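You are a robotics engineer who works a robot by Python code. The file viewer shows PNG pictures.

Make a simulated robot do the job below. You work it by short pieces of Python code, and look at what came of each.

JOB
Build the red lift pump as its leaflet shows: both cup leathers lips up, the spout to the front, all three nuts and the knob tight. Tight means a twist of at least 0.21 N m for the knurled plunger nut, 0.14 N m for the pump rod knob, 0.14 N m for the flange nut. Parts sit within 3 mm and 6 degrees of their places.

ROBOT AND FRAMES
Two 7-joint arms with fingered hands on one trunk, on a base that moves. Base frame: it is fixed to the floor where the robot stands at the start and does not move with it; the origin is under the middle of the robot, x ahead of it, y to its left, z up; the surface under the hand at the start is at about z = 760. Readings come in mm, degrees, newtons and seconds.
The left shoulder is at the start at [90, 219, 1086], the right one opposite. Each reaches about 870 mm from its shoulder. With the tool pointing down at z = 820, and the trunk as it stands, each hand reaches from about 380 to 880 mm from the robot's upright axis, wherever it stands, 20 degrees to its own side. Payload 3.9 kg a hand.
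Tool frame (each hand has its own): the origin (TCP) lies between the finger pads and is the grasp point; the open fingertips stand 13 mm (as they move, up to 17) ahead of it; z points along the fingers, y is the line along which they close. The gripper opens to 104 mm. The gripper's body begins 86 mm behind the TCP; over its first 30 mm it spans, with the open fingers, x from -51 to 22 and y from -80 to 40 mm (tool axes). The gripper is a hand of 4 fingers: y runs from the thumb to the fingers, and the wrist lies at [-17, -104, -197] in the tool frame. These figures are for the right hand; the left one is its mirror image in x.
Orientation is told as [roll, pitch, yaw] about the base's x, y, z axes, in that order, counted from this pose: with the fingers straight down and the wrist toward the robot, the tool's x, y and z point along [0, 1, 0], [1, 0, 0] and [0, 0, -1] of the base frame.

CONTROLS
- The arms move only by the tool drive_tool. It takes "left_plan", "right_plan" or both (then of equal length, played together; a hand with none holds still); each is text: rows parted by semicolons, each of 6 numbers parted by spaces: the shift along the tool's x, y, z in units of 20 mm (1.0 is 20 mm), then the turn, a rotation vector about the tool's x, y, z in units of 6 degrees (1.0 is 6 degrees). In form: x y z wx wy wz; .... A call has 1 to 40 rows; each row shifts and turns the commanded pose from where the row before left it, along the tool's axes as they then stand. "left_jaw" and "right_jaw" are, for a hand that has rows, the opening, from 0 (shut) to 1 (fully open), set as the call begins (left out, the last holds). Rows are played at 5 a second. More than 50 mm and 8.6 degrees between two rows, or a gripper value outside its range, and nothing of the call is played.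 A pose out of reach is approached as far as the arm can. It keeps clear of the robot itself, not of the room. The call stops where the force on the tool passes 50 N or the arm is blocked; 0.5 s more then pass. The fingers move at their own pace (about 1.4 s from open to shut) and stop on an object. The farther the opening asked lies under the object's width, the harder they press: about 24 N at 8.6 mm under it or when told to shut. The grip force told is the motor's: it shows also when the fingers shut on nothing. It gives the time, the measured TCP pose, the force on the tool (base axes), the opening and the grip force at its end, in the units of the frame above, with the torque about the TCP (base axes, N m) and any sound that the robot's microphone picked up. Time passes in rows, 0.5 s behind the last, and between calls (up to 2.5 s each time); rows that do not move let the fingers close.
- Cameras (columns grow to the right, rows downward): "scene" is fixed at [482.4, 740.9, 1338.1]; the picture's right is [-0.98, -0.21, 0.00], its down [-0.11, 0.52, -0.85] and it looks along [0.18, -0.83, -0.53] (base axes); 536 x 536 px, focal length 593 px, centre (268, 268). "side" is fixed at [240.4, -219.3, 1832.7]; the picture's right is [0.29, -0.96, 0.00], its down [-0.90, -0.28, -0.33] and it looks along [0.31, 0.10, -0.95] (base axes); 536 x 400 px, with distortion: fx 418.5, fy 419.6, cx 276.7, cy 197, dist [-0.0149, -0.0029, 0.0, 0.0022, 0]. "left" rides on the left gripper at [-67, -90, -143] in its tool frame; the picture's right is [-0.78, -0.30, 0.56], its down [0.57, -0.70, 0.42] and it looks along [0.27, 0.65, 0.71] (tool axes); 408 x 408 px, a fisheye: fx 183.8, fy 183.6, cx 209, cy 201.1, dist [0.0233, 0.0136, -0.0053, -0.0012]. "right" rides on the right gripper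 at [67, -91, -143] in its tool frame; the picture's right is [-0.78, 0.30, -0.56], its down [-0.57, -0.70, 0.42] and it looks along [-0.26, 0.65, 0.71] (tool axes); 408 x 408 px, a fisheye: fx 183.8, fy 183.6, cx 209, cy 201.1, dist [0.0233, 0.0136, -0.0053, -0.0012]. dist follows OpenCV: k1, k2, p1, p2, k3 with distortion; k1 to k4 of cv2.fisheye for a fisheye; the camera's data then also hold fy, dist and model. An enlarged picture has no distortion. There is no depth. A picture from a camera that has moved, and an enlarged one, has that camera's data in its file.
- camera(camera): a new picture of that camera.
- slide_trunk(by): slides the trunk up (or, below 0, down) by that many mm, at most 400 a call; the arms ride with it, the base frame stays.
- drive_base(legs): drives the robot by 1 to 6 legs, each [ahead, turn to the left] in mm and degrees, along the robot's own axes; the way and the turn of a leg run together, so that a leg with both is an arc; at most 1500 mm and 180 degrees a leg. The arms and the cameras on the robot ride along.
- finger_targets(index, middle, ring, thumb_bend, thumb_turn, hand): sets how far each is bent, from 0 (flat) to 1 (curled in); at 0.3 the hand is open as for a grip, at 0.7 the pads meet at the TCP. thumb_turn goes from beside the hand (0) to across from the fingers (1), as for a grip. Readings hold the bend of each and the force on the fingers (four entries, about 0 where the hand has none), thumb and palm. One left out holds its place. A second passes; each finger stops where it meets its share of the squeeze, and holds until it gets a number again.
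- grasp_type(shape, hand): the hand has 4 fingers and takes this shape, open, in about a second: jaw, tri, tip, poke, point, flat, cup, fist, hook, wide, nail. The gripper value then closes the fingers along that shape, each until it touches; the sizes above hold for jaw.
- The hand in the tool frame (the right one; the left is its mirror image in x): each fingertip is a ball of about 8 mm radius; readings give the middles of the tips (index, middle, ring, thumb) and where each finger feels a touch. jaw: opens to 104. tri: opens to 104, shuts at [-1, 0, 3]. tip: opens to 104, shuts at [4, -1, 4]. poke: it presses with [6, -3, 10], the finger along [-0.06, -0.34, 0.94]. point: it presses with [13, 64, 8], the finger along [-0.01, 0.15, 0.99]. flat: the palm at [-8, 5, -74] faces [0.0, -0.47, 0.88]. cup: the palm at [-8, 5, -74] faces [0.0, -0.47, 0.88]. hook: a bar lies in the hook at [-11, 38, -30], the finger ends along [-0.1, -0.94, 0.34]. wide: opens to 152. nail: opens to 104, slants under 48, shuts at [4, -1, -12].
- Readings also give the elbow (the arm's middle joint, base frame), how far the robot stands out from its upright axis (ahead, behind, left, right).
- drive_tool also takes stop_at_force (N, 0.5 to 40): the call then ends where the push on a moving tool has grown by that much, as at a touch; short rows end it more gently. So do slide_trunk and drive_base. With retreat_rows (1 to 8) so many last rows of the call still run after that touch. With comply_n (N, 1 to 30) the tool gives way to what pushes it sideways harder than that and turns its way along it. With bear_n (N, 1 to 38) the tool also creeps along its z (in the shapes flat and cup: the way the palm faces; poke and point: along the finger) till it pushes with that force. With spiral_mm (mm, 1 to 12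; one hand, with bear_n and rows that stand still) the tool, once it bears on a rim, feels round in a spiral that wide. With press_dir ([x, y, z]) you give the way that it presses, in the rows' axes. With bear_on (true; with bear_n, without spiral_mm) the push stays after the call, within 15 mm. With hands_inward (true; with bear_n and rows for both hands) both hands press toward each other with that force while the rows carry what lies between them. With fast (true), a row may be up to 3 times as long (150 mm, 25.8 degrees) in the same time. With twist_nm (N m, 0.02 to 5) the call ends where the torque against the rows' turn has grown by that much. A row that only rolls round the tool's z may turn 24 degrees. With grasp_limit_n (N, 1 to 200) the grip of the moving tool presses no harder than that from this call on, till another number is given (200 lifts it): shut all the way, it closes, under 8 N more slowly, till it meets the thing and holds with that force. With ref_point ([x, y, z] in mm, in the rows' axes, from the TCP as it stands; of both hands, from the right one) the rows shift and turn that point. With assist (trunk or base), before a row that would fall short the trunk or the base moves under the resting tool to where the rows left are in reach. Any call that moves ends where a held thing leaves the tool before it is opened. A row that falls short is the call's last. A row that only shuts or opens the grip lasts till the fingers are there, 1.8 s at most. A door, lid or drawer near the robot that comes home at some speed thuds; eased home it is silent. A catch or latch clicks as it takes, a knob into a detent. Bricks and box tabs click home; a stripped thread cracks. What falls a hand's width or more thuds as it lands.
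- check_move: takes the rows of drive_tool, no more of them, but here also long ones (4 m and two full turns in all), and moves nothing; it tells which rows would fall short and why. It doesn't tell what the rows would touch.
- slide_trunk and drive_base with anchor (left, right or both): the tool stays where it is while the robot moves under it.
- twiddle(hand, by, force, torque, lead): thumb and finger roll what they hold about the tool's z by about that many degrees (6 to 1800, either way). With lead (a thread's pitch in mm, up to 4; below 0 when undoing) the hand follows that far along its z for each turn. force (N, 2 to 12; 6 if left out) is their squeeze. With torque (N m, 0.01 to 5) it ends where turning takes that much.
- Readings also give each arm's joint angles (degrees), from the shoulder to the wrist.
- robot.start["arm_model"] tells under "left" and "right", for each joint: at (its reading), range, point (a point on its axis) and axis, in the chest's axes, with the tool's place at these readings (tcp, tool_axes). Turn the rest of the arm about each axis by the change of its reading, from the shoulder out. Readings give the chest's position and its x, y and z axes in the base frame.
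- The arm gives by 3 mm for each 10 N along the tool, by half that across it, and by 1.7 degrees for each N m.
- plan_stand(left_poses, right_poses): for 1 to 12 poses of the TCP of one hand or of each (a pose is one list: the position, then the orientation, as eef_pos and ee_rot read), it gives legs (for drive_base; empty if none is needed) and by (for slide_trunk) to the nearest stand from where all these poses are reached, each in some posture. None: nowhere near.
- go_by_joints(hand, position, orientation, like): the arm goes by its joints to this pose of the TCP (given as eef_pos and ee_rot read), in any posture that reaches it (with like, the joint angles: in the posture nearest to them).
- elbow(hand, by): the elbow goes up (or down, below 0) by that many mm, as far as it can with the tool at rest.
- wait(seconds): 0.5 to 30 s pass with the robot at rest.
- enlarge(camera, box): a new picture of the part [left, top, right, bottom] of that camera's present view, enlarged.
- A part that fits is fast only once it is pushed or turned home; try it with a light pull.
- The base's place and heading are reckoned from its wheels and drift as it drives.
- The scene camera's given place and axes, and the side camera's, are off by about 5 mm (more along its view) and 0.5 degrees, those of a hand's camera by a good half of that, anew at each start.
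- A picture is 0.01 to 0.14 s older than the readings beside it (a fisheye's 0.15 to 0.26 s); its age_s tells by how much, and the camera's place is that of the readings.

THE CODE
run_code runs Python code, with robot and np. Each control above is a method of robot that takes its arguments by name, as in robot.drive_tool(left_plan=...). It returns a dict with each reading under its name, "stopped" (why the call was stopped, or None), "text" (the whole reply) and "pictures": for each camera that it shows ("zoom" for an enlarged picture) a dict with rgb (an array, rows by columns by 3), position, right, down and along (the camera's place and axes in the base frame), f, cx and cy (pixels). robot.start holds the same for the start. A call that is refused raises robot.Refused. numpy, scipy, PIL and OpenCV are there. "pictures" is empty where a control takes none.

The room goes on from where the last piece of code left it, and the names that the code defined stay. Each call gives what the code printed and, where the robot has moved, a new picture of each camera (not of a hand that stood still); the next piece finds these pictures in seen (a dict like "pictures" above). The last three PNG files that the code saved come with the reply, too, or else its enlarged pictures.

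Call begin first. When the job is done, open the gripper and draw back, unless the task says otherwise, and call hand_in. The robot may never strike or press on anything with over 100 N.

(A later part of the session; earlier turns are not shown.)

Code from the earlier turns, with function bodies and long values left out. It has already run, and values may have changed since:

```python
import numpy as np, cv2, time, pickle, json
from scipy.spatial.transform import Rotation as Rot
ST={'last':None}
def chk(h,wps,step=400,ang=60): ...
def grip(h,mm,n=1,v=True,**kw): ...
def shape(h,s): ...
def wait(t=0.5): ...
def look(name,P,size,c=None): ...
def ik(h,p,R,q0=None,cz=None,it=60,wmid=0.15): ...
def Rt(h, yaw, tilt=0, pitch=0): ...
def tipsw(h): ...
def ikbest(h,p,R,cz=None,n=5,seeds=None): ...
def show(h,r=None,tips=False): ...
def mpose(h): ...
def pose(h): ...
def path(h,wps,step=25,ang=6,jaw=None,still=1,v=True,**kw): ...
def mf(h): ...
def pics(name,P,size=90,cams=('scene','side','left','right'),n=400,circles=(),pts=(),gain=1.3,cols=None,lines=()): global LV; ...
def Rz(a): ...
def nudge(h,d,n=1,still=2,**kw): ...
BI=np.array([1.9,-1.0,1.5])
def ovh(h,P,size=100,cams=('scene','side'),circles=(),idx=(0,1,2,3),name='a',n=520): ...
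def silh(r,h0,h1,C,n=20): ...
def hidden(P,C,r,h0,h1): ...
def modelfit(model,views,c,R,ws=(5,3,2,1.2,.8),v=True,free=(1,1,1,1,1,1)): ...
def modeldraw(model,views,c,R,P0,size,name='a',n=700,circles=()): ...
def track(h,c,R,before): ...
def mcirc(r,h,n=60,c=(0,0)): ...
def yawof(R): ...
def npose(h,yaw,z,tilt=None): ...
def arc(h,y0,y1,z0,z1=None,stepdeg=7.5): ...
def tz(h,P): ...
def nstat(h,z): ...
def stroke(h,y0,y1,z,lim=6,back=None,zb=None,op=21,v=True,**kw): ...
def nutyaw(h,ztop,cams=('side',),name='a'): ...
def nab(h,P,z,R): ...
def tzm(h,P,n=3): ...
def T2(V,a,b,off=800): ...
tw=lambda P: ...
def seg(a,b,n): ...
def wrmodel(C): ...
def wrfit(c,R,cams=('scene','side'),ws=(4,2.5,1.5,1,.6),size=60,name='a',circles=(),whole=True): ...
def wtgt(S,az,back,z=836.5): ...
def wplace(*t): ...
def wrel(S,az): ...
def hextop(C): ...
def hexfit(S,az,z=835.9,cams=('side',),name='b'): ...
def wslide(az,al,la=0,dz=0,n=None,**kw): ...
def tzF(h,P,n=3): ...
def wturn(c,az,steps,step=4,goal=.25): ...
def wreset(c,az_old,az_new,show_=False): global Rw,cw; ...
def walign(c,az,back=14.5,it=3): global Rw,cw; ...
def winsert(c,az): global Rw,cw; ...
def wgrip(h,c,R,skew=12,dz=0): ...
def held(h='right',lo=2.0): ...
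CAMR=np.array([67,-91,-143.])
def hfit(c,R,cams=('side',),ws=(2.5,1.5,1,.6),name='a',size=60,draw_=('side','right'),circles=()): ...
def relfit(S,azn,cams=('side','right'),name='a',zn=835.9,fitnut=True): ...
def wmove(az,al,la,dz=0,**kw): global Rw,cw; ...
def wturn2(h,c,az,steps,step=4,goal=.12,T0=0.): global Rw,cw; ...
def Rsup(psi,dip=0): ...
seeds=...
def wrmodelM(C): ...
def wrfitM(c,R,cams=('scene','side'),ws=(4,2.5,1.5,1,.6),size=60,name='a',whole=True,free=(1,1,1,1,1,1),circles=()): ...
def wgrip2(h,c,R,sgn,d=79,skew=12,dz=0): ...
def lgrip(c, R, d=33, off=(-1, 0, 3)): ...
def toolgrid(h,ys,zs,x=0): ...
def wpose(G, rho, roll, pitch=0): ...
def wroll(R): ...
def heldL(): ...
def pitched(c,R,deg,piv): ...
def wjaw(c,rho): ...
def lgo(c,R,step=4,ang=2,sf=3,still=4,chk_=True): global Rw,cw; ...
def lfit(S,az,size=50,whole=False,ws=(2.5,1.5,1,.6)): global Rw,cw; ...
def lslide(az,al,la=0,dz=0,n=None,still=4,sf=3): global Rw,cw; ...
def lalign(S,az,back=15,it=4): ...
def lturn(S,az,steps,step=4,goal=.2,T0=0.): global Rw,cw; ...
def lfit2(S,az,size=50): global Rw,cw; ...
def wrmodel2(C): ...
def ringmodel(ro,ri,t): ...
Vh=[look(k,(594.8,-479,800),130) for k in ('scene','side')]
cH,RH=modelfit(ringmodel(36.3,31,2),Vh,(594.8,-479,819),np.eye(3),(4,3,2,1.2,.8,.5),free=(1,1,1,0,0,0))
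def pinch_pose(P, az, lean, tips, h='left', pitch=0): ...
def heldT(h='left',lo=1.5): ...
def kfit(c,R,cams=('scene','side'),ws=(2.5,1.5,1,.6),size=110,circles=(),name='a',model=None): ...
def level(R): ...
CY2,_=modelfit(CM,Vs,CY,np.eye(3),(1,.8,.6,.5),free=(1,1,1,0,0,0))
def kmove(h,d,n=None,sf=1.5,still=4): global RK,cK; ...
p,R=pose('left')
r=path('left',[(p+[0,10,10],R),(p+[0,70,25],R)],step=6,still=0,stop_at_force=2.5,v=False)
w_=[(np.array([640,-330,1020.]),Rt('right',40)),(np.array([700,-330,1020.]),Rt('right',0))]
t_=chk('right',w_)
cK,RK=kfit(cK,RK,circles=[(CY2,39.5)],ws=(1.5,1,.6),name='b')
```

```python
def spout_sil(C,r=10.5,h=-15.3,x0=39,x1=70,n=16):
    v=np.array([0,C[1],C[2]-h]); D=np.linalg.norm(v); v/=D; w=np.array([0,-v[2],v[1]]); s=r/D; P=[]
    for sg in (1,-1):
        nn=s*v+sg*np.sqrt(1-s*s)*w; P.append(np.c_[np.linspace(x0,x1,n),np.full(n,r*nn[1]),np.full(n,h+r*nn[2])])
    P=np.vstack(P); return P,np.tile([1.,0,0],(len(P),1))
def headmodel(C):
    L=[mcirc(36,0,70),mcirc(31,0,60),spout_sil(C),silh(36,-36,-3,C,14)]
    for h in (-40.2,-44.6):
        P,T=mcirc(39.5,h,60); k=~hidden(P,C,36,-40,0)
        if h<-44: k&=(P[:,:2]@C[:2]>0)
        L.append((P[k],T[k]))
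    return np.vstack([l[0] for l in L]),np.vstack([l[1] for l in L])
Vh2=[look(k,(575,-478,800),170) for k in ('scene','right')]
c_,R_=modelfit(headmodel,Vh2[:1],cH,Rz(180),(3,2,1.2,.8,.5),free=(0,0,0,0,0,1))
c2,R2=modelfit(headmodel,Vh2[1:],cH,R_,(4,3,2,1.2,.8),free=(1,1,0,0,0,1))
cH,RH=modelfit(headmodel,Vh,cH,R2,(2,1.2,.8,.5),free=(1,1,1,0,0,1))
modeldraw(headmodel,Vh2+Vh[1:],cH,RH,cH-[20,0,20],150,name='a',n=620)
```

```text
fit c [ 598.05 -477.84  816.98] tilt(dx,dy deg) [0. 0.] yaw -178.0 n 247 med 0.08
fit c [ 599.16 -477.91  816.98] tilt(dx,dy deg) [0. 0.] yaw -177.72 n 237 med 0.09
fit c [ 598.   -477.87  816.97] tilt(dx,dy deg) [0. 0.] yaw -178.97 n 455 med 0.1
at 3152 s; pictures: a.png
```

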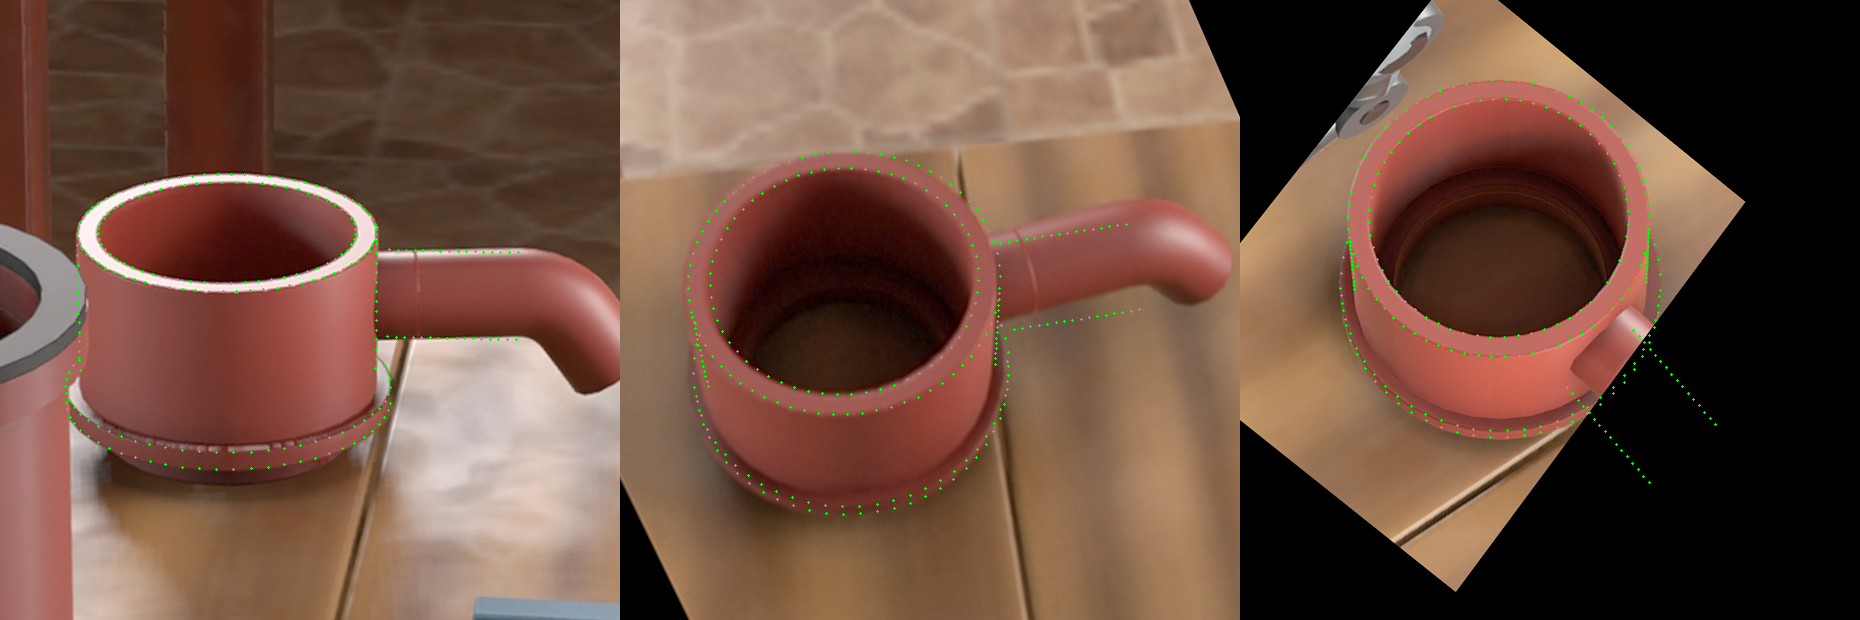

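```python
shape('right','jaw'); grip('right',72,n=5); tj72=np.array(ST['last']['right_fingertips'])
def headgrip(c,azs,rel=-235,lean=30,depth=14,xc=-2):
    R=Rt('right',azs+rel,lean); return np.array(c,float)-[0,0,depth]-BI-R@[xc,0,3],R
for nm,c,azs in (('pick',cH,188),('over',np.r_[CY2[:2],1150],177.7),('set',np.r_[CY2[:2],1005],177.7)):
    for rel in (-235,-250):
        p_,R_=headgrip(c,azs,rel); o_=ikbest('right',p_,R_,seeds=seeds+[ST['last']['right_joint angles']])
        print(nm,rel,p_.round(0),'wrist',(p_+R_@[-17,-104,-197]).round(0),'cam',(p_+R_@CAMR).round(0))
        for m,q,el in o_[:5]: print('      ',round(m),q.round(0).tolist(),el.round(0).tolist())
```

```text
r t=3155.0 p=[698.8, -328.4, 1020.5] rpy=[-0.2, 0.0, 0.0] F=[-0.5, -0.2, -0.4] T=[0.01, 0.0, -0.02] w=71.6 g=0.0 ff=[0.0, 0.0, 0.1, 0.0, 0.0, 0.1] j4:53
   tips=[[10.7, 44.0, 4.4], [-10.7, 44.7, 3.8], [-33.6, 44.3, -0.4], [0.6, -43.9, 3.4]] bend=[0.42, 0.42, 0.42, 0.43, 0.99]
pick -235 [ 596. -477.  805.] wrist [ 443. -478.  967.] cam [ 524. -419.  962.]
       55 [0.0, 39.0, -2.0, 89.0, 24.0, -43.0, 65.0] [101.0, -404.0, 987.0]
       55 [4.0, 65.0, -30.0, 89.0, 22.0, -29.0, 100.0] [112.0, -479.0, 1080.0]
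       55 [11.0, 73.0, -44.0, 88.0, 17.0, -24.0, 117.0] [128.0, -492.0, 1117.0]
       55 [-0.0, 46.0, -9.0, 89.0, 25.0, -40.0, 73.0] [99.0, -429.0, 1009.0]
       49 [14.0, 76.0, -50.0, 88.0, 14.0, -23.0, 123.0] [134.0, -495.0, 1129.0]
pick -250 [ 596. -477.  805.] wrist [ 448. -438.  967.] cam [ 542. -403.  962.]
       55 [1.0, 35.0, -5.0, 89.0, 5.0, -50.0, 87.0] [103.0, -388.0, 976.0]
       54 [1.0, 31.0, -1.0, 89.0, 4.0, -51.0, 83.0] [106.0, -371.0, 965.0]
       54 [2.0, 56.0, -24.0, 90.0, 10.0, -45.0, 111.0] [108.0, -456.0, 1043.0]
       53 [4.0, 59.0, -27.0, 91.0, 10.0, -44.0, 115.0] [111.0, -464.0, 1055.0]
       51 [6.0, 63.0, -33.0, 91.0, 10.0, -43.0, 121.0] [117.0, -474.0, 1072.0]
over -235 [ 626. -111. 1138.] wrist [ 475.  -84. 1300.] cam [ 566.  -41. 1295.]
       30 [99.0, 63.0, -79.0, 101.0, -117.0, 85.0, -52.0] [310.0, -383.0, 1330.0]
       15 [75.0, 57.0, -63.0, 118.0, 46.0, -100.0, 138.0] [323.0, -393.0, 1231.0]
       15 [75.0, 57.0, -62.0, 118.0, 46.0, -100.0, 137.0] [323.0, -393.0, 1229.0]
       7 [63.0, 48.0, -49.0, 116.0, 35.0, -108.0, 129.0] [329.0, -373.0, 1167.0]
       6 [43.0, -8.0, -12.0, 103.0, -30.0, -109.0, 76.0] [284.0, -148.0, 1020.0]
over -250 [ 627. -111. 1138.] wrist [ 487.  -46. 1300.] cam [ 586.  -28. 1295.]
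       24 [110.0, 55.0, -92.0, 94.0, -110.0, 91.0, -38.0] [322.0, -339.0, 1364.0]
       8 [85.0, 53.0, -72.0, 114.0, 54.0, -107.0, 154.0] [340.0, -363.0, 1265.0]
       6 [83.0, 53.0, -70.0, 113.0, 52.0, -109.0, 153.0] [342.0, -363.0, 1255.0]
       4 [46.0, -14.0, -10.0, 95.0, -44.0, -111.0, 85.0] [283.0, -120.0, 1033.0]
       2 [77.0, 49.0, -63.0, 112.0, 46.0, -113.0, 149.0] [346.0, -358.0, 1223.0]
set -235 [ 626. -111.  993.] wrist [ 475.  -84. 1155.] cam [ 566.  -41. 1150.]
       32 [85.0, 57.0, -84.0, 102.0, -132.0, 79.0, -41.0] [332.0, -377.0, 1264.0]
       21 [24.0, -1.0, -23.0, 103.0, -27.0, -94.0, 89.0] [215.0, -199.0, 959.0]
       21 [24.0, -1.0, -23.0, 103.0, -27.0, -94.0, 89.0] [215.0, -199.0, 959.0]
       17 [28.0, 11.0, -30.0, 105.0, -16.0, -98.0, 99.0] [235.0, -253.0, 972.0]
       17 [42.0, 38.0, -50.0, 111.0, 11.0, -98.0, 126.0] [284.0, -358.0, 1057.0]
set -250 [ 627. -111.  993.] wrist [ 487.  -46. 1155.] cam [ 586.  -28. 1150.]
       29 [95.0, 48.0, -94.0, 95.0, -123.0, 86.0, -26.0] [353.0, -330.0, 1293.0]
       15 [27.0, -7.0, -22.0, 95.0, -38.0, -100.0, 100.0] [223.0, -166.0, 969.0]
       13 [29.0, -2.0, -26.0, 96.0, -32.0, -102.0, 104.0] [233.0, -189.0, 971.0]
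       11 [30.0, 2.0, -28.0, 97.0, -29.0, -104.0, 106.0] [240.0, -203.0, 973.0]
       6 [35.0, 14.0, -37.0, 100.0, -14.0, -109.0, 118.0] [266.0, -258.0, 994.0]
at 3155 s; pictures: scene, right, side
```

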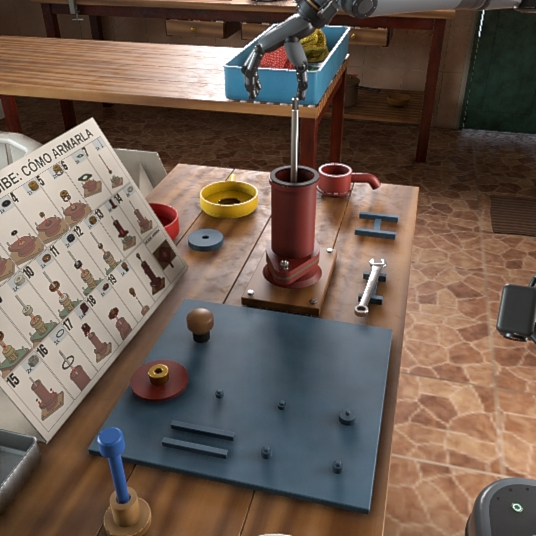

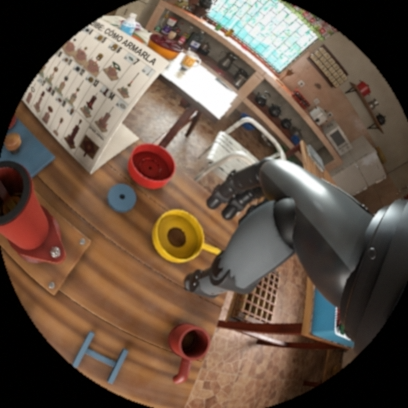

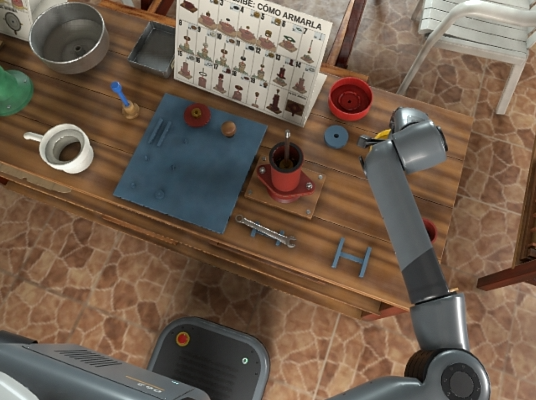

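```python
for cz in (1217,1320,1400):
    for z in (1150,1005):
        p_,R_=headgrip(np.r_[CY2[:2],z],177.7); o_=ik('right',p_,R_,[50,45,-55,105,20,-90,125],cz); print(cz,z,[np.round(x) for x in o_])
grip('right',92,n=2,v=False)
pH,RHh=headgrip(cH,188)
w_=[(np.array([640,-420,1000.]),Rt('right',-25,15)),(pH+[0,0,130],RHh)]
t_=chk('right',w_); assert 'every row' in t_,t_
path('right',w_,step=18,still=2); print(ST['last']['right_joint angles'])
Vh2=[look(k,(570,-480,800),170) for k in ('scene','side','right')]
modeldraw(headmodel,Vh2,cH,Rz(188),cH-[25,0,20],160,name='a',n=620)
```

```text
1217 1150 [array([  72.,   56.,  -61.,  118.,   44., -101.,  137.]), np.float64(0.0), np.float64(14.0), array([ 324., -391., 1222.])]
1217 1005 [array([ 37.,  32., -45., 110.,   4., -99., 119.]), np.float64(0.0), np.float64(16.0), array([ 270., -336., 1030.])]
1320 1150 [array([  45.,   39.,  -48.,  113.,   15., -102.,  124.]), np.float64(0.0), np.float64(13.0), array([ 296., -357., 1178.])]
1320 1005 [array([ 24.,  21., -42.,  99., -12., -86., 115.]), np.float64(0.0), np.float64(29.0), array([ 216., -301., 1078.])]
1400 1150 [array([ 31.,  27., -43., 106.,  -3., -95., 116.]), np.float64(0.0), np.float64(20.0), array([ 248., -320., 1186.])]
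1400 1005 [array([ 19.,  17., -42.,  87., -19., -74., 118.]), np.float64(0.0), np.float64(40.0), array([ 191., -281., 1140.])]
r t=3159.2 p=[596.2, -475.8, 934.1] rpy=[30.1, 0.1, -47.0] F=[-0.1, 0.4, 0.8] T=[0.0, -0.03, -0.01] w=92.0 g=0.1 ff=[0.1, 0.0, 0.0, 0.1, 0.0, 0.0] j4:39
[14.6, 94.2, -43.1, 104.9, 35.8, -28.6, 114.0]
at 3159 s; pictures: scene, right, side, a.png
```

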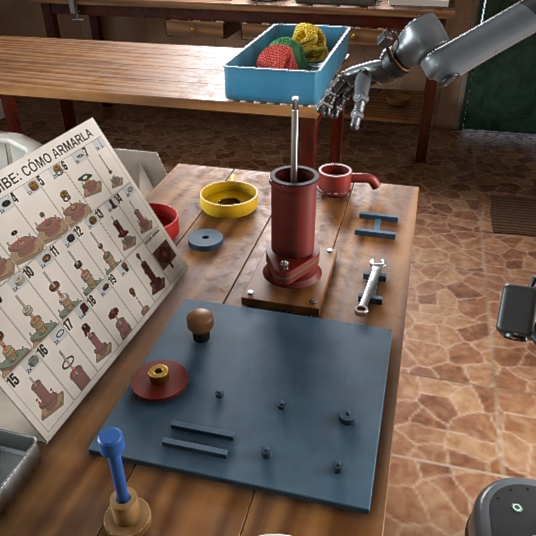

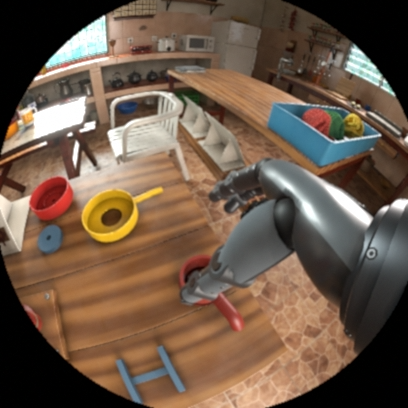

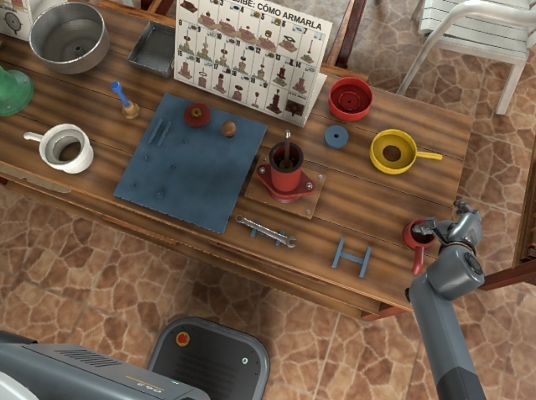

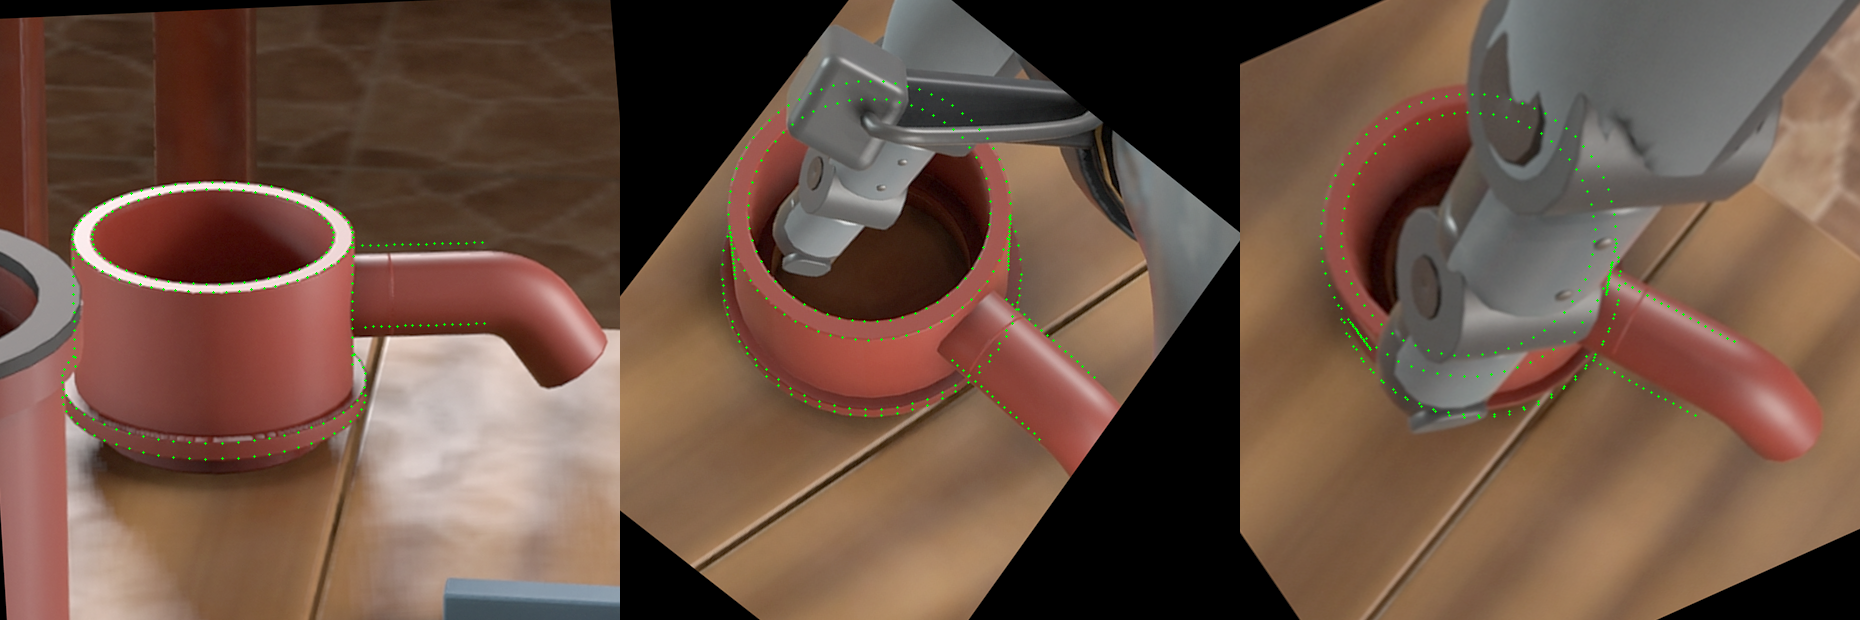

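```python
_sp0=spout_sil
def spout_sil(C,r=10.5,h=-17.8,x0=39,x1=68,n=22): return _sp0(C,r,h,x0,x1,n)
cH,RH=modelfit(headmodel,Vh2[:2],cH,Rz(188),(2,1.2,.8,.5),free=(1,1,1,0,0,1)); azH=yawof(RH)%360
modeldraw(headmodel,Vh2[:2],cH,RH,cH-[25,0,20],150,name='b',n=700)
pH,RHh=headgrip(cH,azH)
w_=[(pH+[0,0,50],RHh),(pH+[0,0,28],RHh)]
t_=chk('right',w_); assert 'every row' in t_,t_
r=path('right',w_,step=10,still=3,stop_at_force=3)
tw=tipsw('right')+BI; print(tw.round(1),np.linalg.norm(tw[:,:2]-cH[:2],axis=1).round(1))
ovh('right',cH+[0,0,5],150,cams=('scene','side','right'),circles=[(cH,36)],n=600)
```

```text
fit c [ 598.02 -477.9   816.97] tilt(dx,dy deg) [0. 0.] yaw -172.23 n 514 med 0.1
r t=3164.0 p=[596.4, -477.5, 833.4] rpy=[30.0, 0.2, -47.0] F=[-0.4, -0.5, -0.6] T=[-0.01, 0.01, -0.03] w=92.0 g=0.0 ff=[0.1, 0.0, 0.0, 0.1, 0.0, 0.0] j4:52
[[ 644.1 -509.6  837.5]
 [ 630.  -523.2  826.2]
 [ 611.8 -537.   817.4]
 [ 561.5 -436.6  832. ]] [55.9 55.5 60.7 55.1]
at 3164 s; pictures: scene, right, side, b.png, a.png
```

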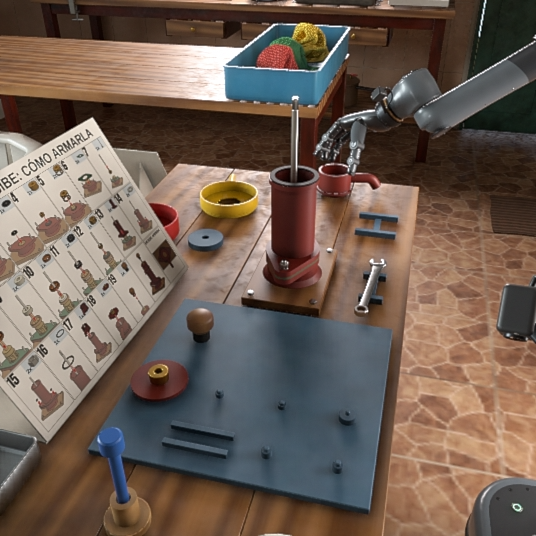

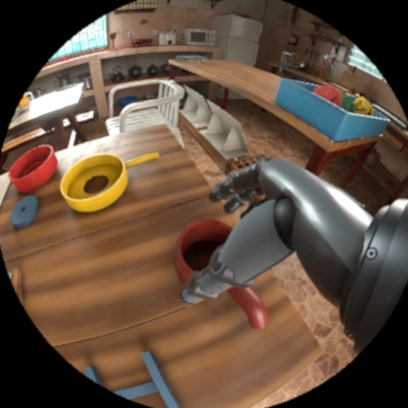

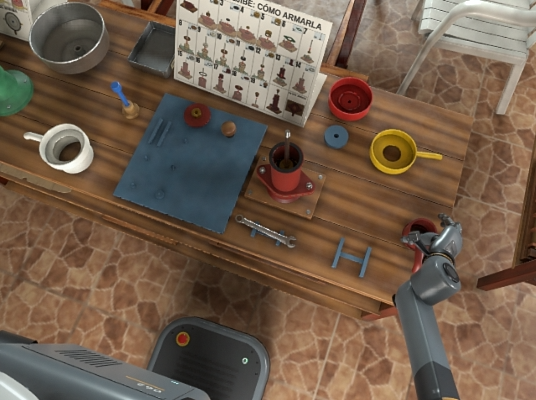

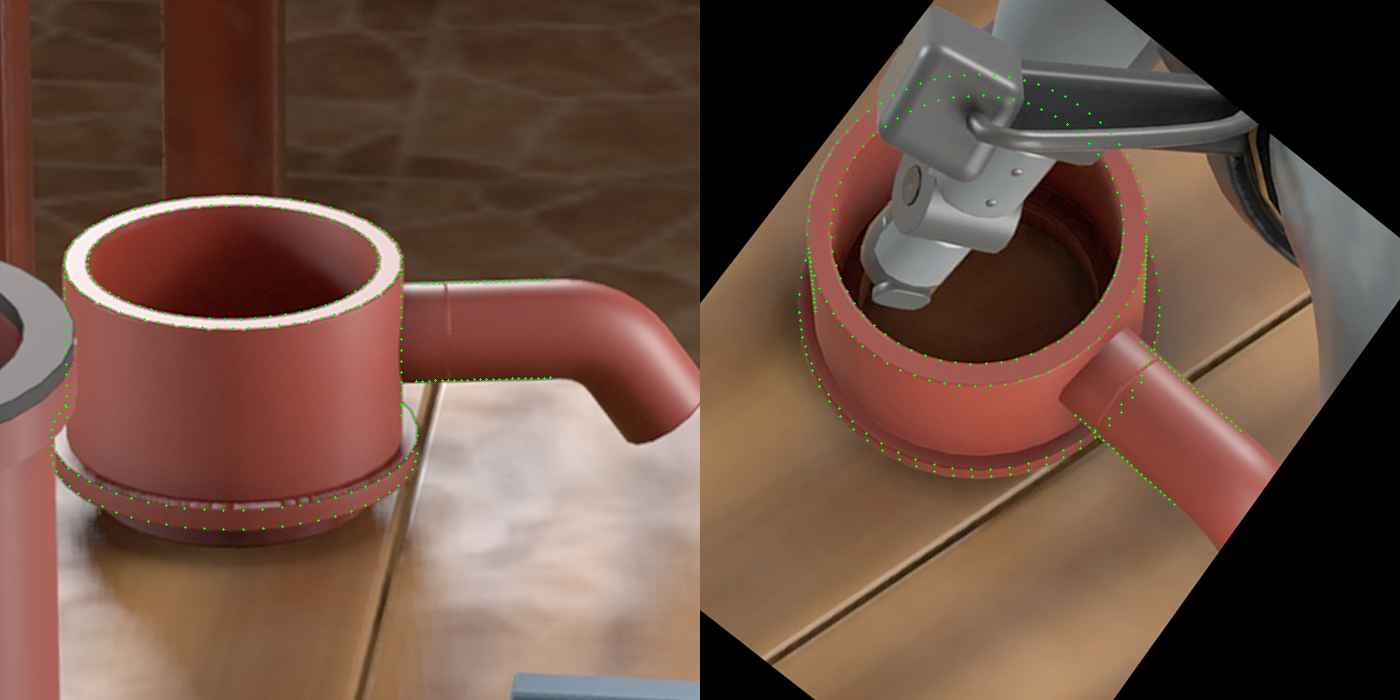

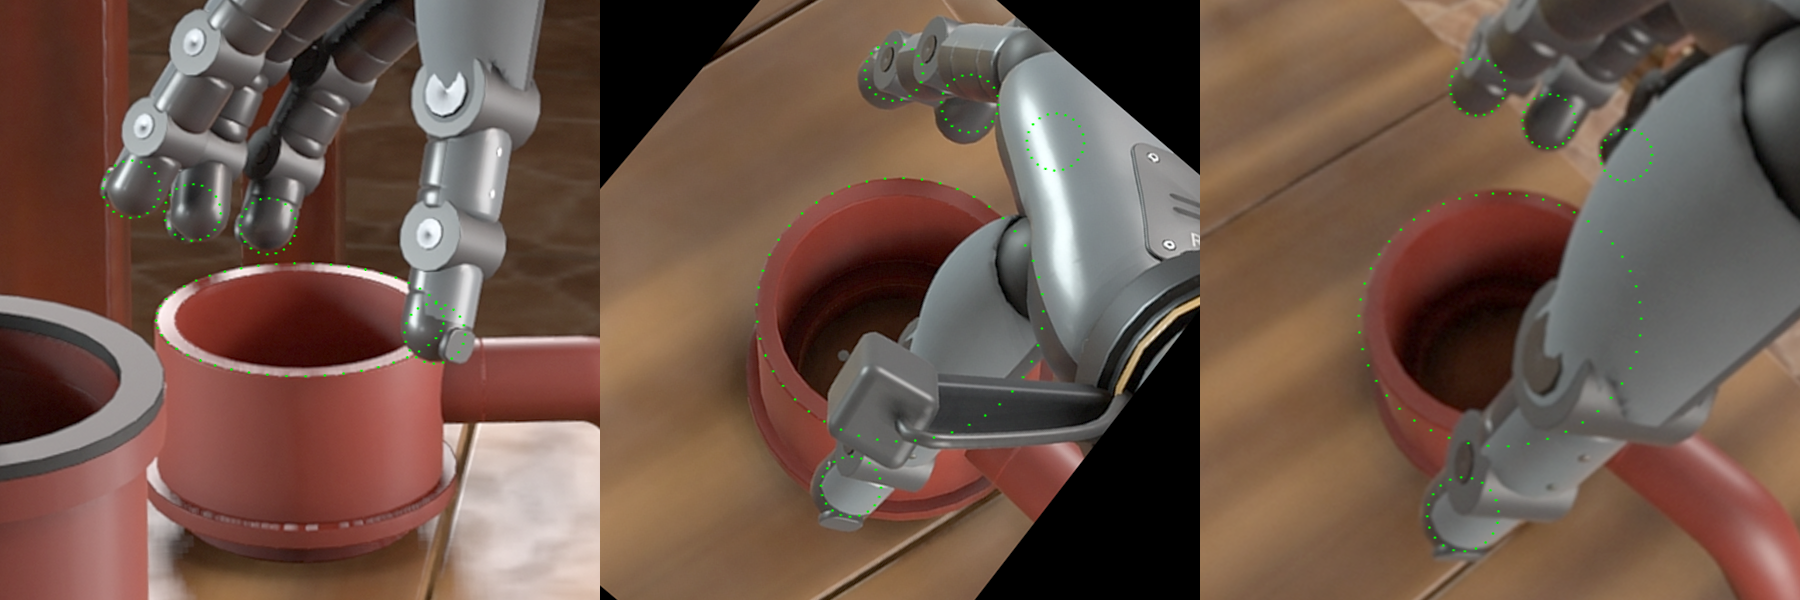

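```python
r=nudge('right',(0,0,-30),n=8,still=2,stop_at_force=2.5); assert not r['stopped']
grip('right',78,n=1,v=False); grip('right',0,n=6,grasp_limit_n=22); print(ST['last']['right_touch'])
Vs=[look(k,cH-[15,0,15],150) for k in ('scene','side')]
cH,RH=modelfit(headmodel,Vs,cH,RH,(2,1.2,.8,.5))
bf=pose('right'); r=nudge('right',(0,0,16),n=6,still=3); show('right',tips=True); print(ST['last']['right_touch'],mf('right'))
def hdfit(c,R,cams=('scene','side'),ws=(3,2,1.2,.8,.5),size=130,circles=(),name='a',model=None):
    model=model or headmodel
    Vs=[look(k,c+R@[15,0,-22],150) for k in cams]
    c,R=modelfit(model,Vs,c,R,ws); modeldraw(model,Vs,c,R,c+R@[12,0,-26],size,name=name,n=800,circles=circles); return c,R
cH,RH=hdfit(*track('right',cH,RH,bf))
```

```text
r t=3169.5 p=[595.6, -478.2, 804.8] rpy=[30.1, 0.2, -46.9] F=[1.1, 1.1, 0.2] T=[0.03, 0.05, -0.06] w=65.1 g=22.1 ff=[12.5, 6.9, 0.1, 0.0, 20.3, 0.0] j4:56
   tips=[[11.2, 41.1, 3.9], [-11.1, 42.9, 3.6], [-32.8, 36.8, -0.1], [0.2, -38.8, 3.6]] bend=[0.45, 0.43, 0.48, 0.46, 1.0]
[[8.7, 36.0, 3.0], [-10.4, 37.7, 4.4], None, [-0.5, -33.8, 2.7]]
fit c [ 596.68 -477.97  817.63] tilt(dx,dy deg) [-1.33 -0.42] yaw -171.92 n 486 med 0.11
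r t=3171.4 p=[596.3, -479.0, 819.3] rpy=[30.1, 0.0, -47.0] F=[-0.1, -0.3, -5.2] T=[0.0, -0.09, -0.01] w=63.8 g=22.6 ff=[12.7, 6.2, 0.1, 0.0, 19.5, 0.0] j4:54
   tips=[[11.2, 41.1, 3.9], [-11.1, 42.9, 3.6], [-32.8, 36.8, -0.1], [0.2, -38.8, 3.6]] bend=[0.45, 0.43, 0.48, 0.47, 0.99]
[[9.3, 34.9, 4.0], [-10.5, 37.9, 4.0], None, [-1.3, -34.0, 3.3]] [-0.13, 0.23, -4.97]
fit c [ 596.34 -479.85  833.69] tilt(dx,dy deg) [-1.03 -4.29] yaw -171.0 n 420 med 0.11
at 3171 s; pictures: scene, right, side, a.png
```

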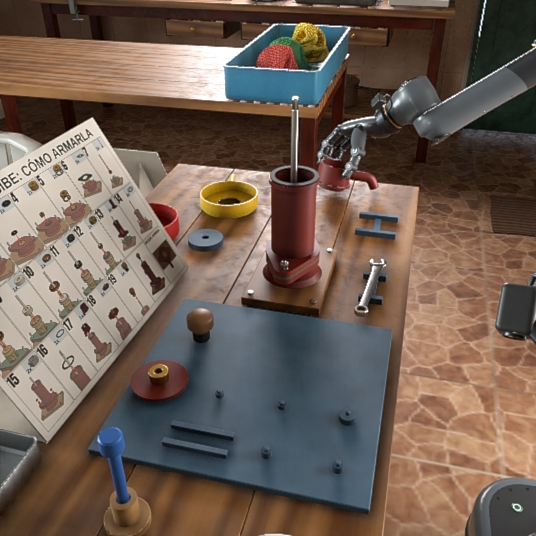

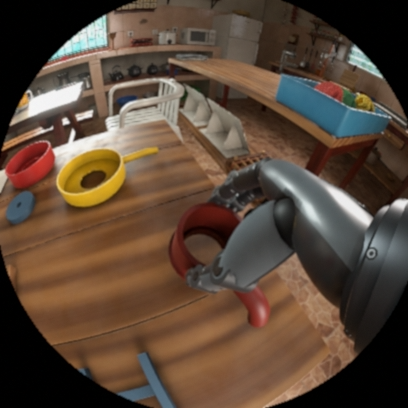

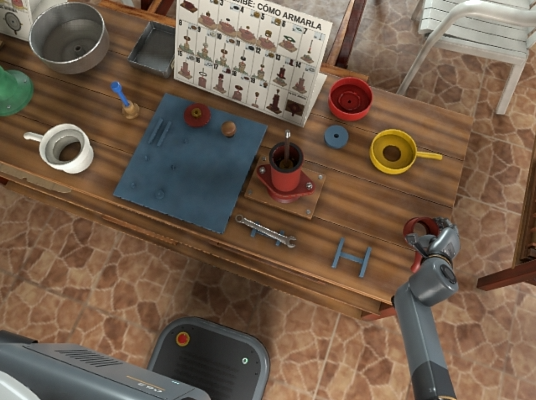

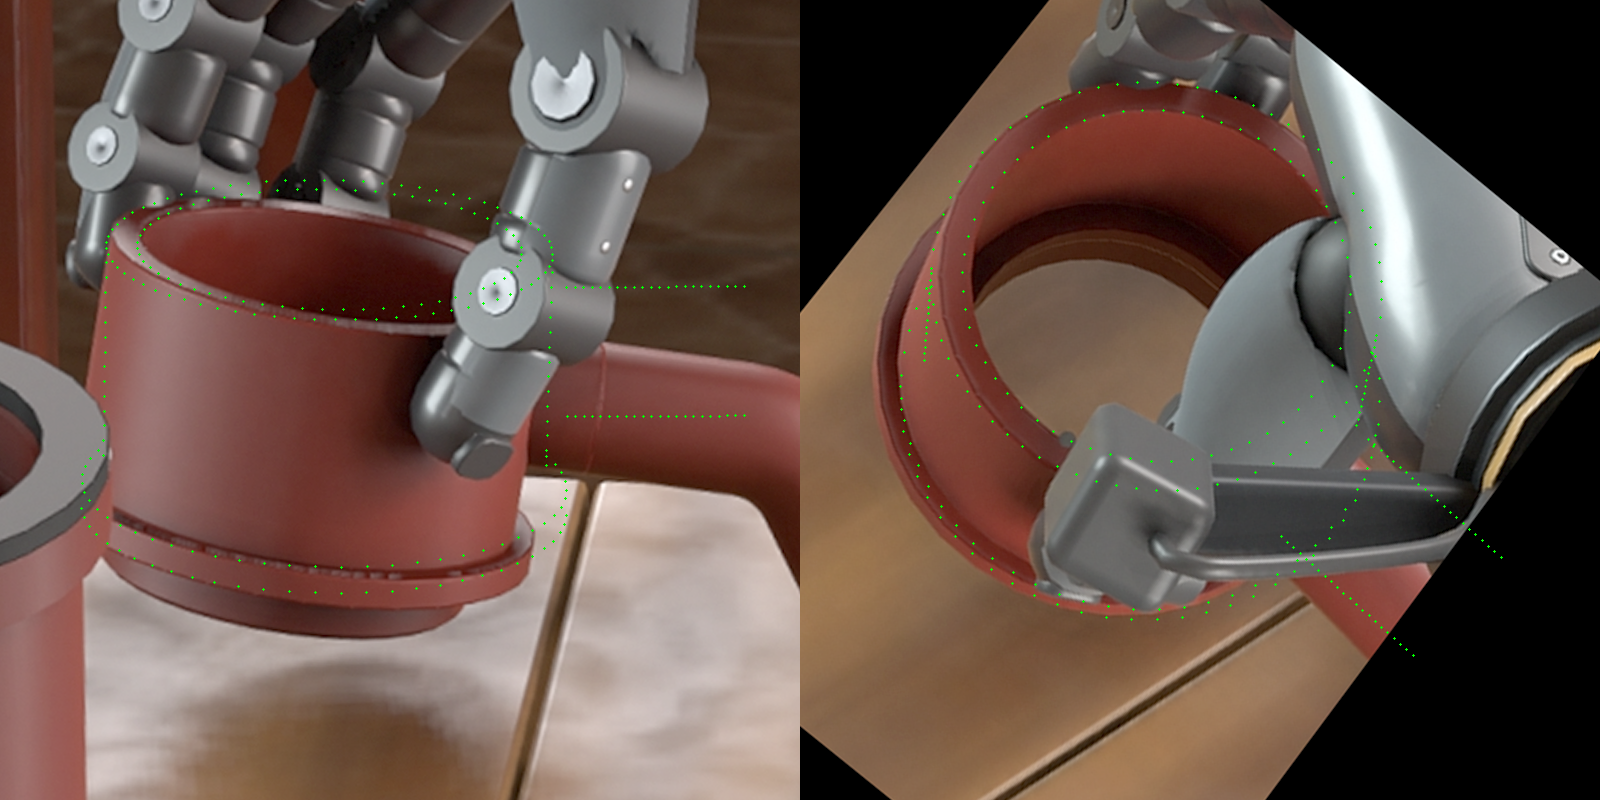

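```python
piv=mpose('right')[0]+BI
Q=Rot.from_rotvec(np.radians([5,-9,0])).as_matrix()
c_,R_=hdfit(piv+Q@(np.array([596.7,-478.8,832.5])-piv),Q@Rz(188),ws=(4,3,2,1.2,.8,.5))
wait(3); show('right')
cH,RH=hdfit(c_,R_)
```

```text
fit c [ 596.11 -480.55  830.59] tilt(dx,dy deg) [-8.43 -7.95] yaw -172.95 n 459 med 0.1
r t=3174.4 p=[596.4, -478.8, 819.2] rpy=[30.3, -0.1, -47.0] F=[0.2, -0.2, -4.8] T=[0.06, -0.09, 0.02] w=63.8 g=21.9 ff=[12.6, 6.3, 0.0, 0.0, 19.5, 0.0] j4:54
fit c [ 596.22 -480.39  830.43] tilt(dx,dy deg) [-8.42 -7.96] yaw -173.01 n 461 med 0.1
at 3174 s; pictures: scene, side, a.png
```

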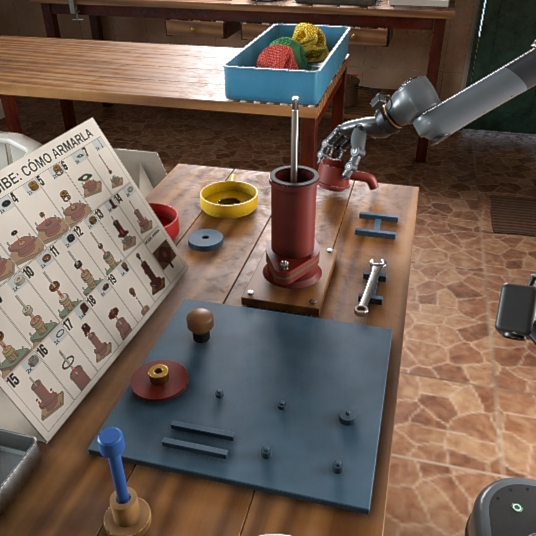

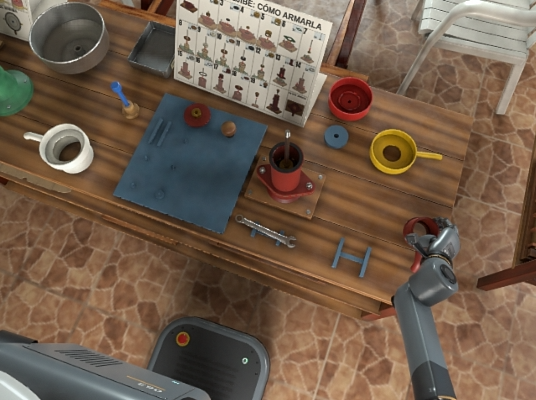

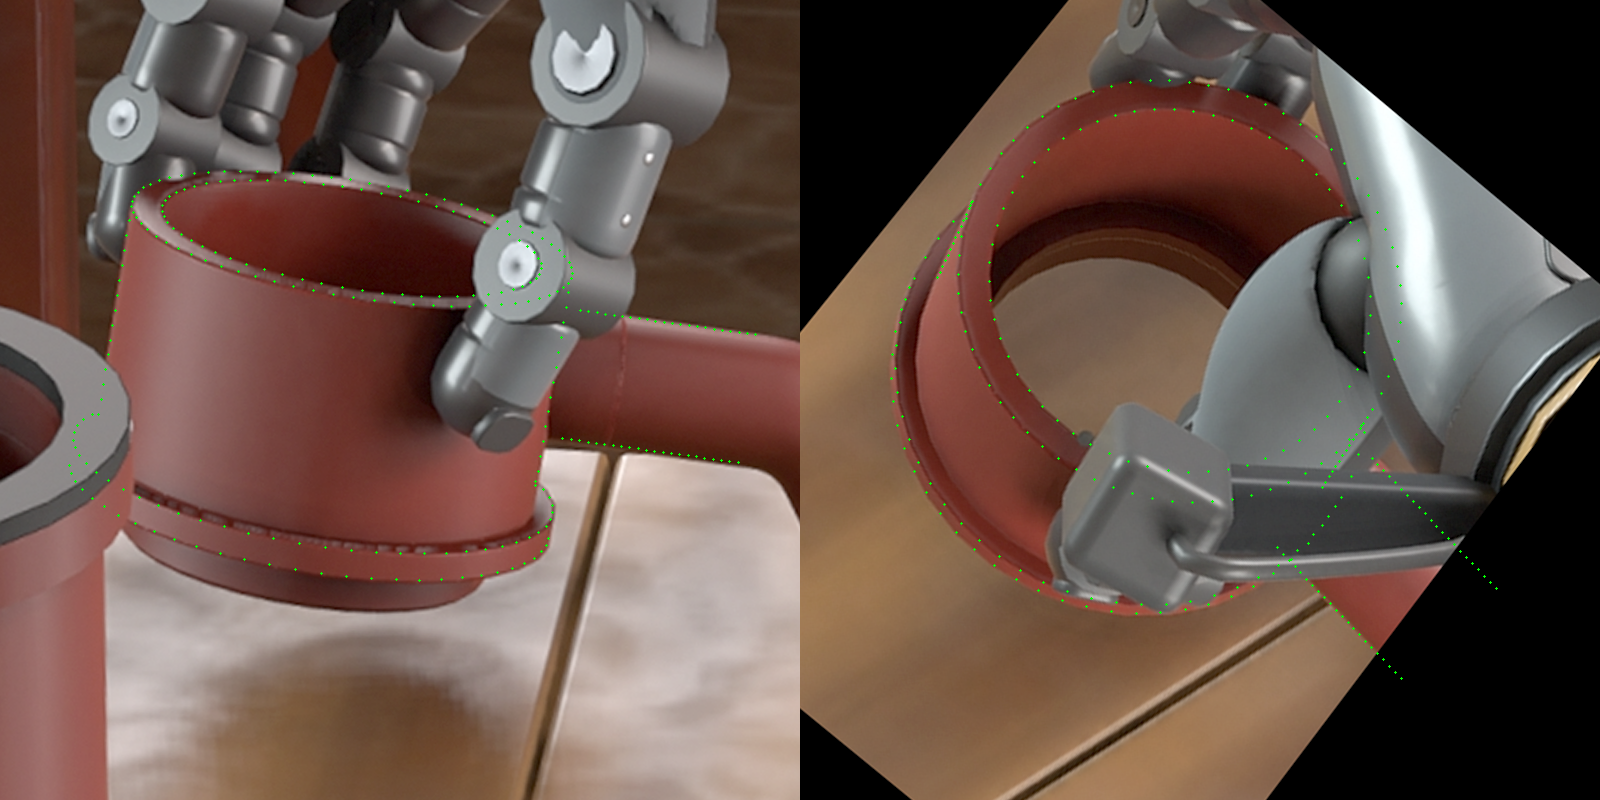

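```python
r=nudge('right',(0,0,-14.5),n=10,still=2,stop_at_force=7); show('right'); print(mf('right'))
grip('right',76,n=3,v=False); grip('right',92,n=2)
cH,RH=hdfit(np.array([597.5,-478,817]),Rz(188),ws=(4,3,2,1.2,.8,.5)); azH=yawof(RH)%360
pH,RHh=headgrip(cH,azH,lean=41,depth=14.5,xc=4)
for cz in (1217,1400):
    for c,a in ((cH,azH),(np.r_[CY2[:2],1150],177.7),(np.r_[CY2[:2],1005],177.7)):
        p_,R_=headgrip(c,a,lean=41 if c is cH else 31,xc=4); print(cz,[np.round(x) for x in ik('right',p_,R_,[30,45,-45,100,10,-70,115],cz)])
tw=pH+BI+np.array(ST['last']['right_fingertips'])@RHh.T; print(tw.round(1),np.linalg.norm(tw[:,:2]-cH[:2],axis=1).round(1))
```

```text
>> stopped in row 12 (right hand): the force on the tool changed by as much as was asked; the commanded pose now lies on the row's line, as far along as the tool got
r t=3177.2 p=[597.8, -477.4, 809.5] rpy=[30.1, -0.2, -46.9] F=[1.5, 0.4, -1.6] T=[0.0, -0.08, -0.03] w=63.7 g=21.9 ff=[12.4, 7.2, 0.0, 0.0, 20.2, 0.0] j4:56 STOP=stopped in row 12 (right hand): the force on the tool changed by as much as was asked; the commanded pose now lies on the row's line, as far along as the tool got
[2.8, 0.39, 1.96]
r t=3180.2 p=[597.9, -477.4, 809.5] rpy=[30.1, -0.1, -46.9] F=[-0.4, 0.0, 0.2] T=[0.0, -0.03, -0.03] w=92.0 g=0.1 ff=[0.0, 0.1, 0.0, 0.1, 0.0, 0.0] j4:56
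   tips=[[11.1, 53.6, 4.2], [-11.1, 52.8, 4.1], [-34.0, 53.5, 0.4], [-0.2, -53.8, 2.1]] bend=[0.35, 0.35, 0.35, 0.34, 0.98]
fit c [ 594.54 -475.51  822.04] tilt(dx,dy deg) [-6.4  -2.44] yaw -167.52 n 455 med 0.11
1217 [array([ -0.,  64., -27.,  85.,  29., -13.,  95.]), np.float64(0.0), np.float64(59.0), array([  95., -477., 1078.])]
1217 [array([  62.,   50.,  -50.,  118.,   35., -106.,  130.]), np.float64(0.0), np.float64(9.0), array([ 323., -382., 1170.])]
1217 [array([ 29.,  21., -36., 109.,  -8., -98., 108.]), np.float64(0.0), np.float64(17.0), array([ 241., -295.,  989.])]
1400 [array([ 24.,  38., -62.,  27.,  45.,  18.,  87.]), np.float64(0.0), np.float64(25.0), array([ 206., -369., 1186.])]
1400 [array([ 24.,  18., -36., 105., -13., -92., 108.]), np.float64(0.0), np.float64(23.0), array([ 220., -286., 1156.])]
1400 [array([ 15.,  13., -37.,  88., -24., -71., 115.]), np.float64(0.0), np.float64(36.0), array([ 172., -264., 1130.])]
[[ 638.2 -507.2  811.3]
 [ 626.2 -519.1  796.8]
 [ 613.4 -534.1  784.6]
 [ 552.3 -441.9  805.5]] [54.  53.9 61.5 53.9]
at 3180 s; pictures: scene, right, side, a.png
```

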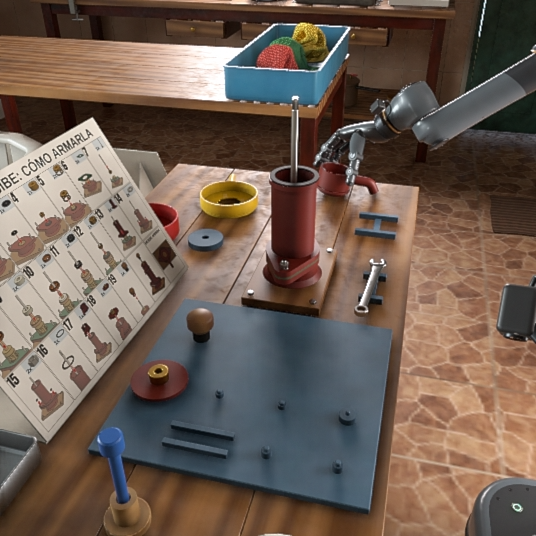

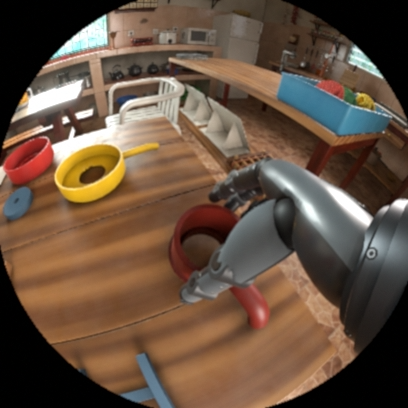

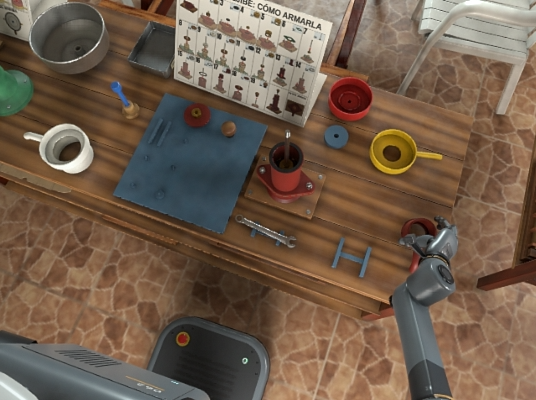

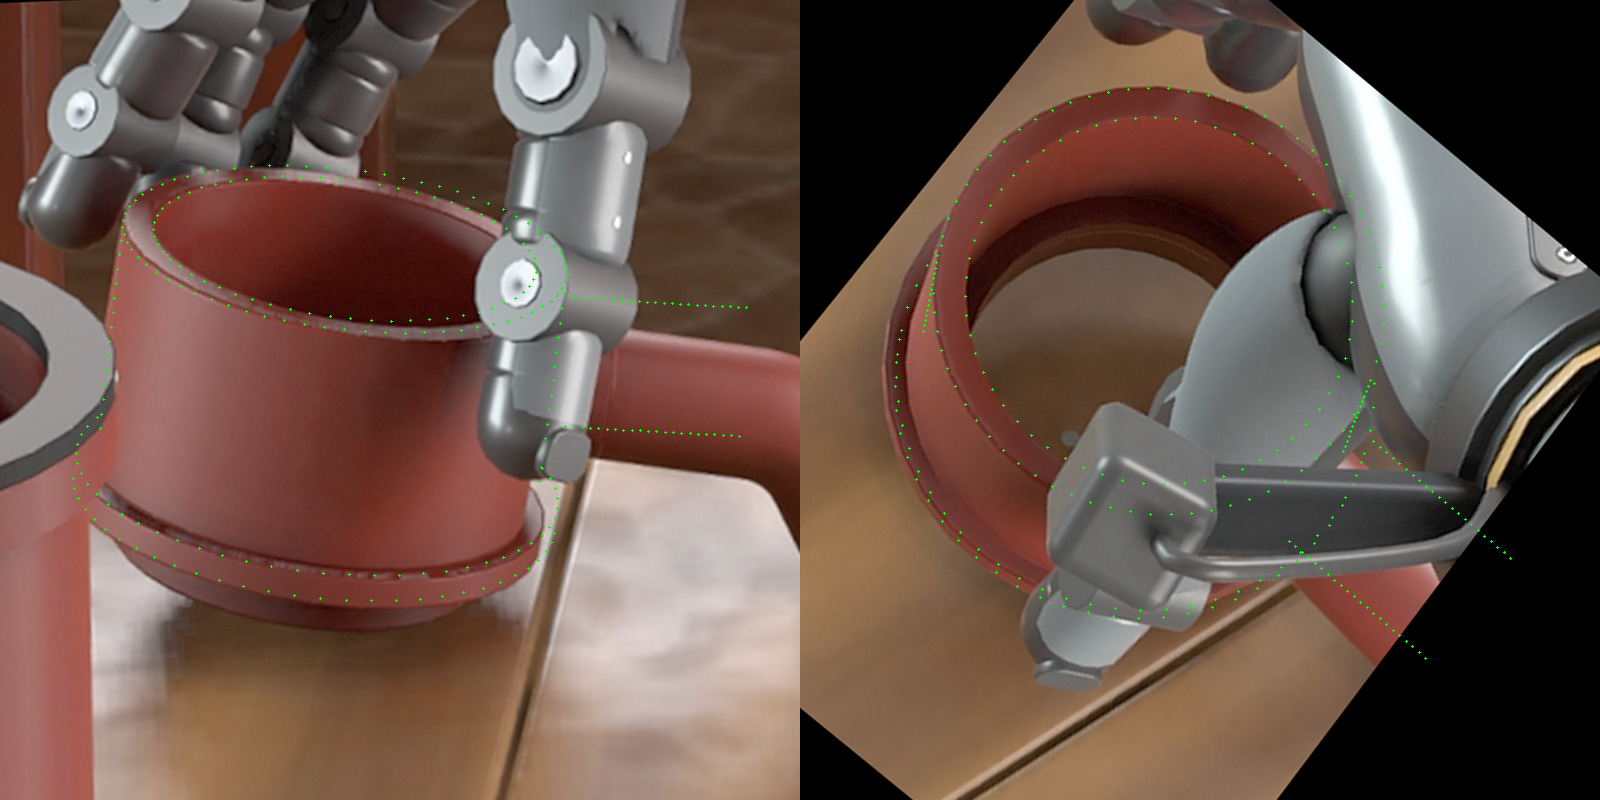

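```python
wait(1.5); show('right')
Q=Rot.from_rotvec(np.radians([2,-9,0])).as_matrix()
cH,RH=hdfit(np.array([593,-477,821]),Q@Rz(188),ws=(4,3,2,1.2,.8,.5),name='b')
L2=pics('a',(560,-480,790),190,cams=('scene','right'),n=800)
```

```text
r t=3181.7 p=[597.9, -477.4, 809.5] rpy=[30.1, -0.1, -46.9] F=[0.4, 0.5, 0.2] T=[0.0, -0.03, 0.0] w=91.9 g=0.1 ff=[0.1, 0.1, 0.0, 0.0, 0.0, 0.0] j4:56
fit c [ 594.64 -475.38  821.28] tilt(dx,dy deg) [-9.43 -3.32] yaw -172.27 n 478 med 0.1
at 3182 s; pictures: scene, side, b.png, a.png
```

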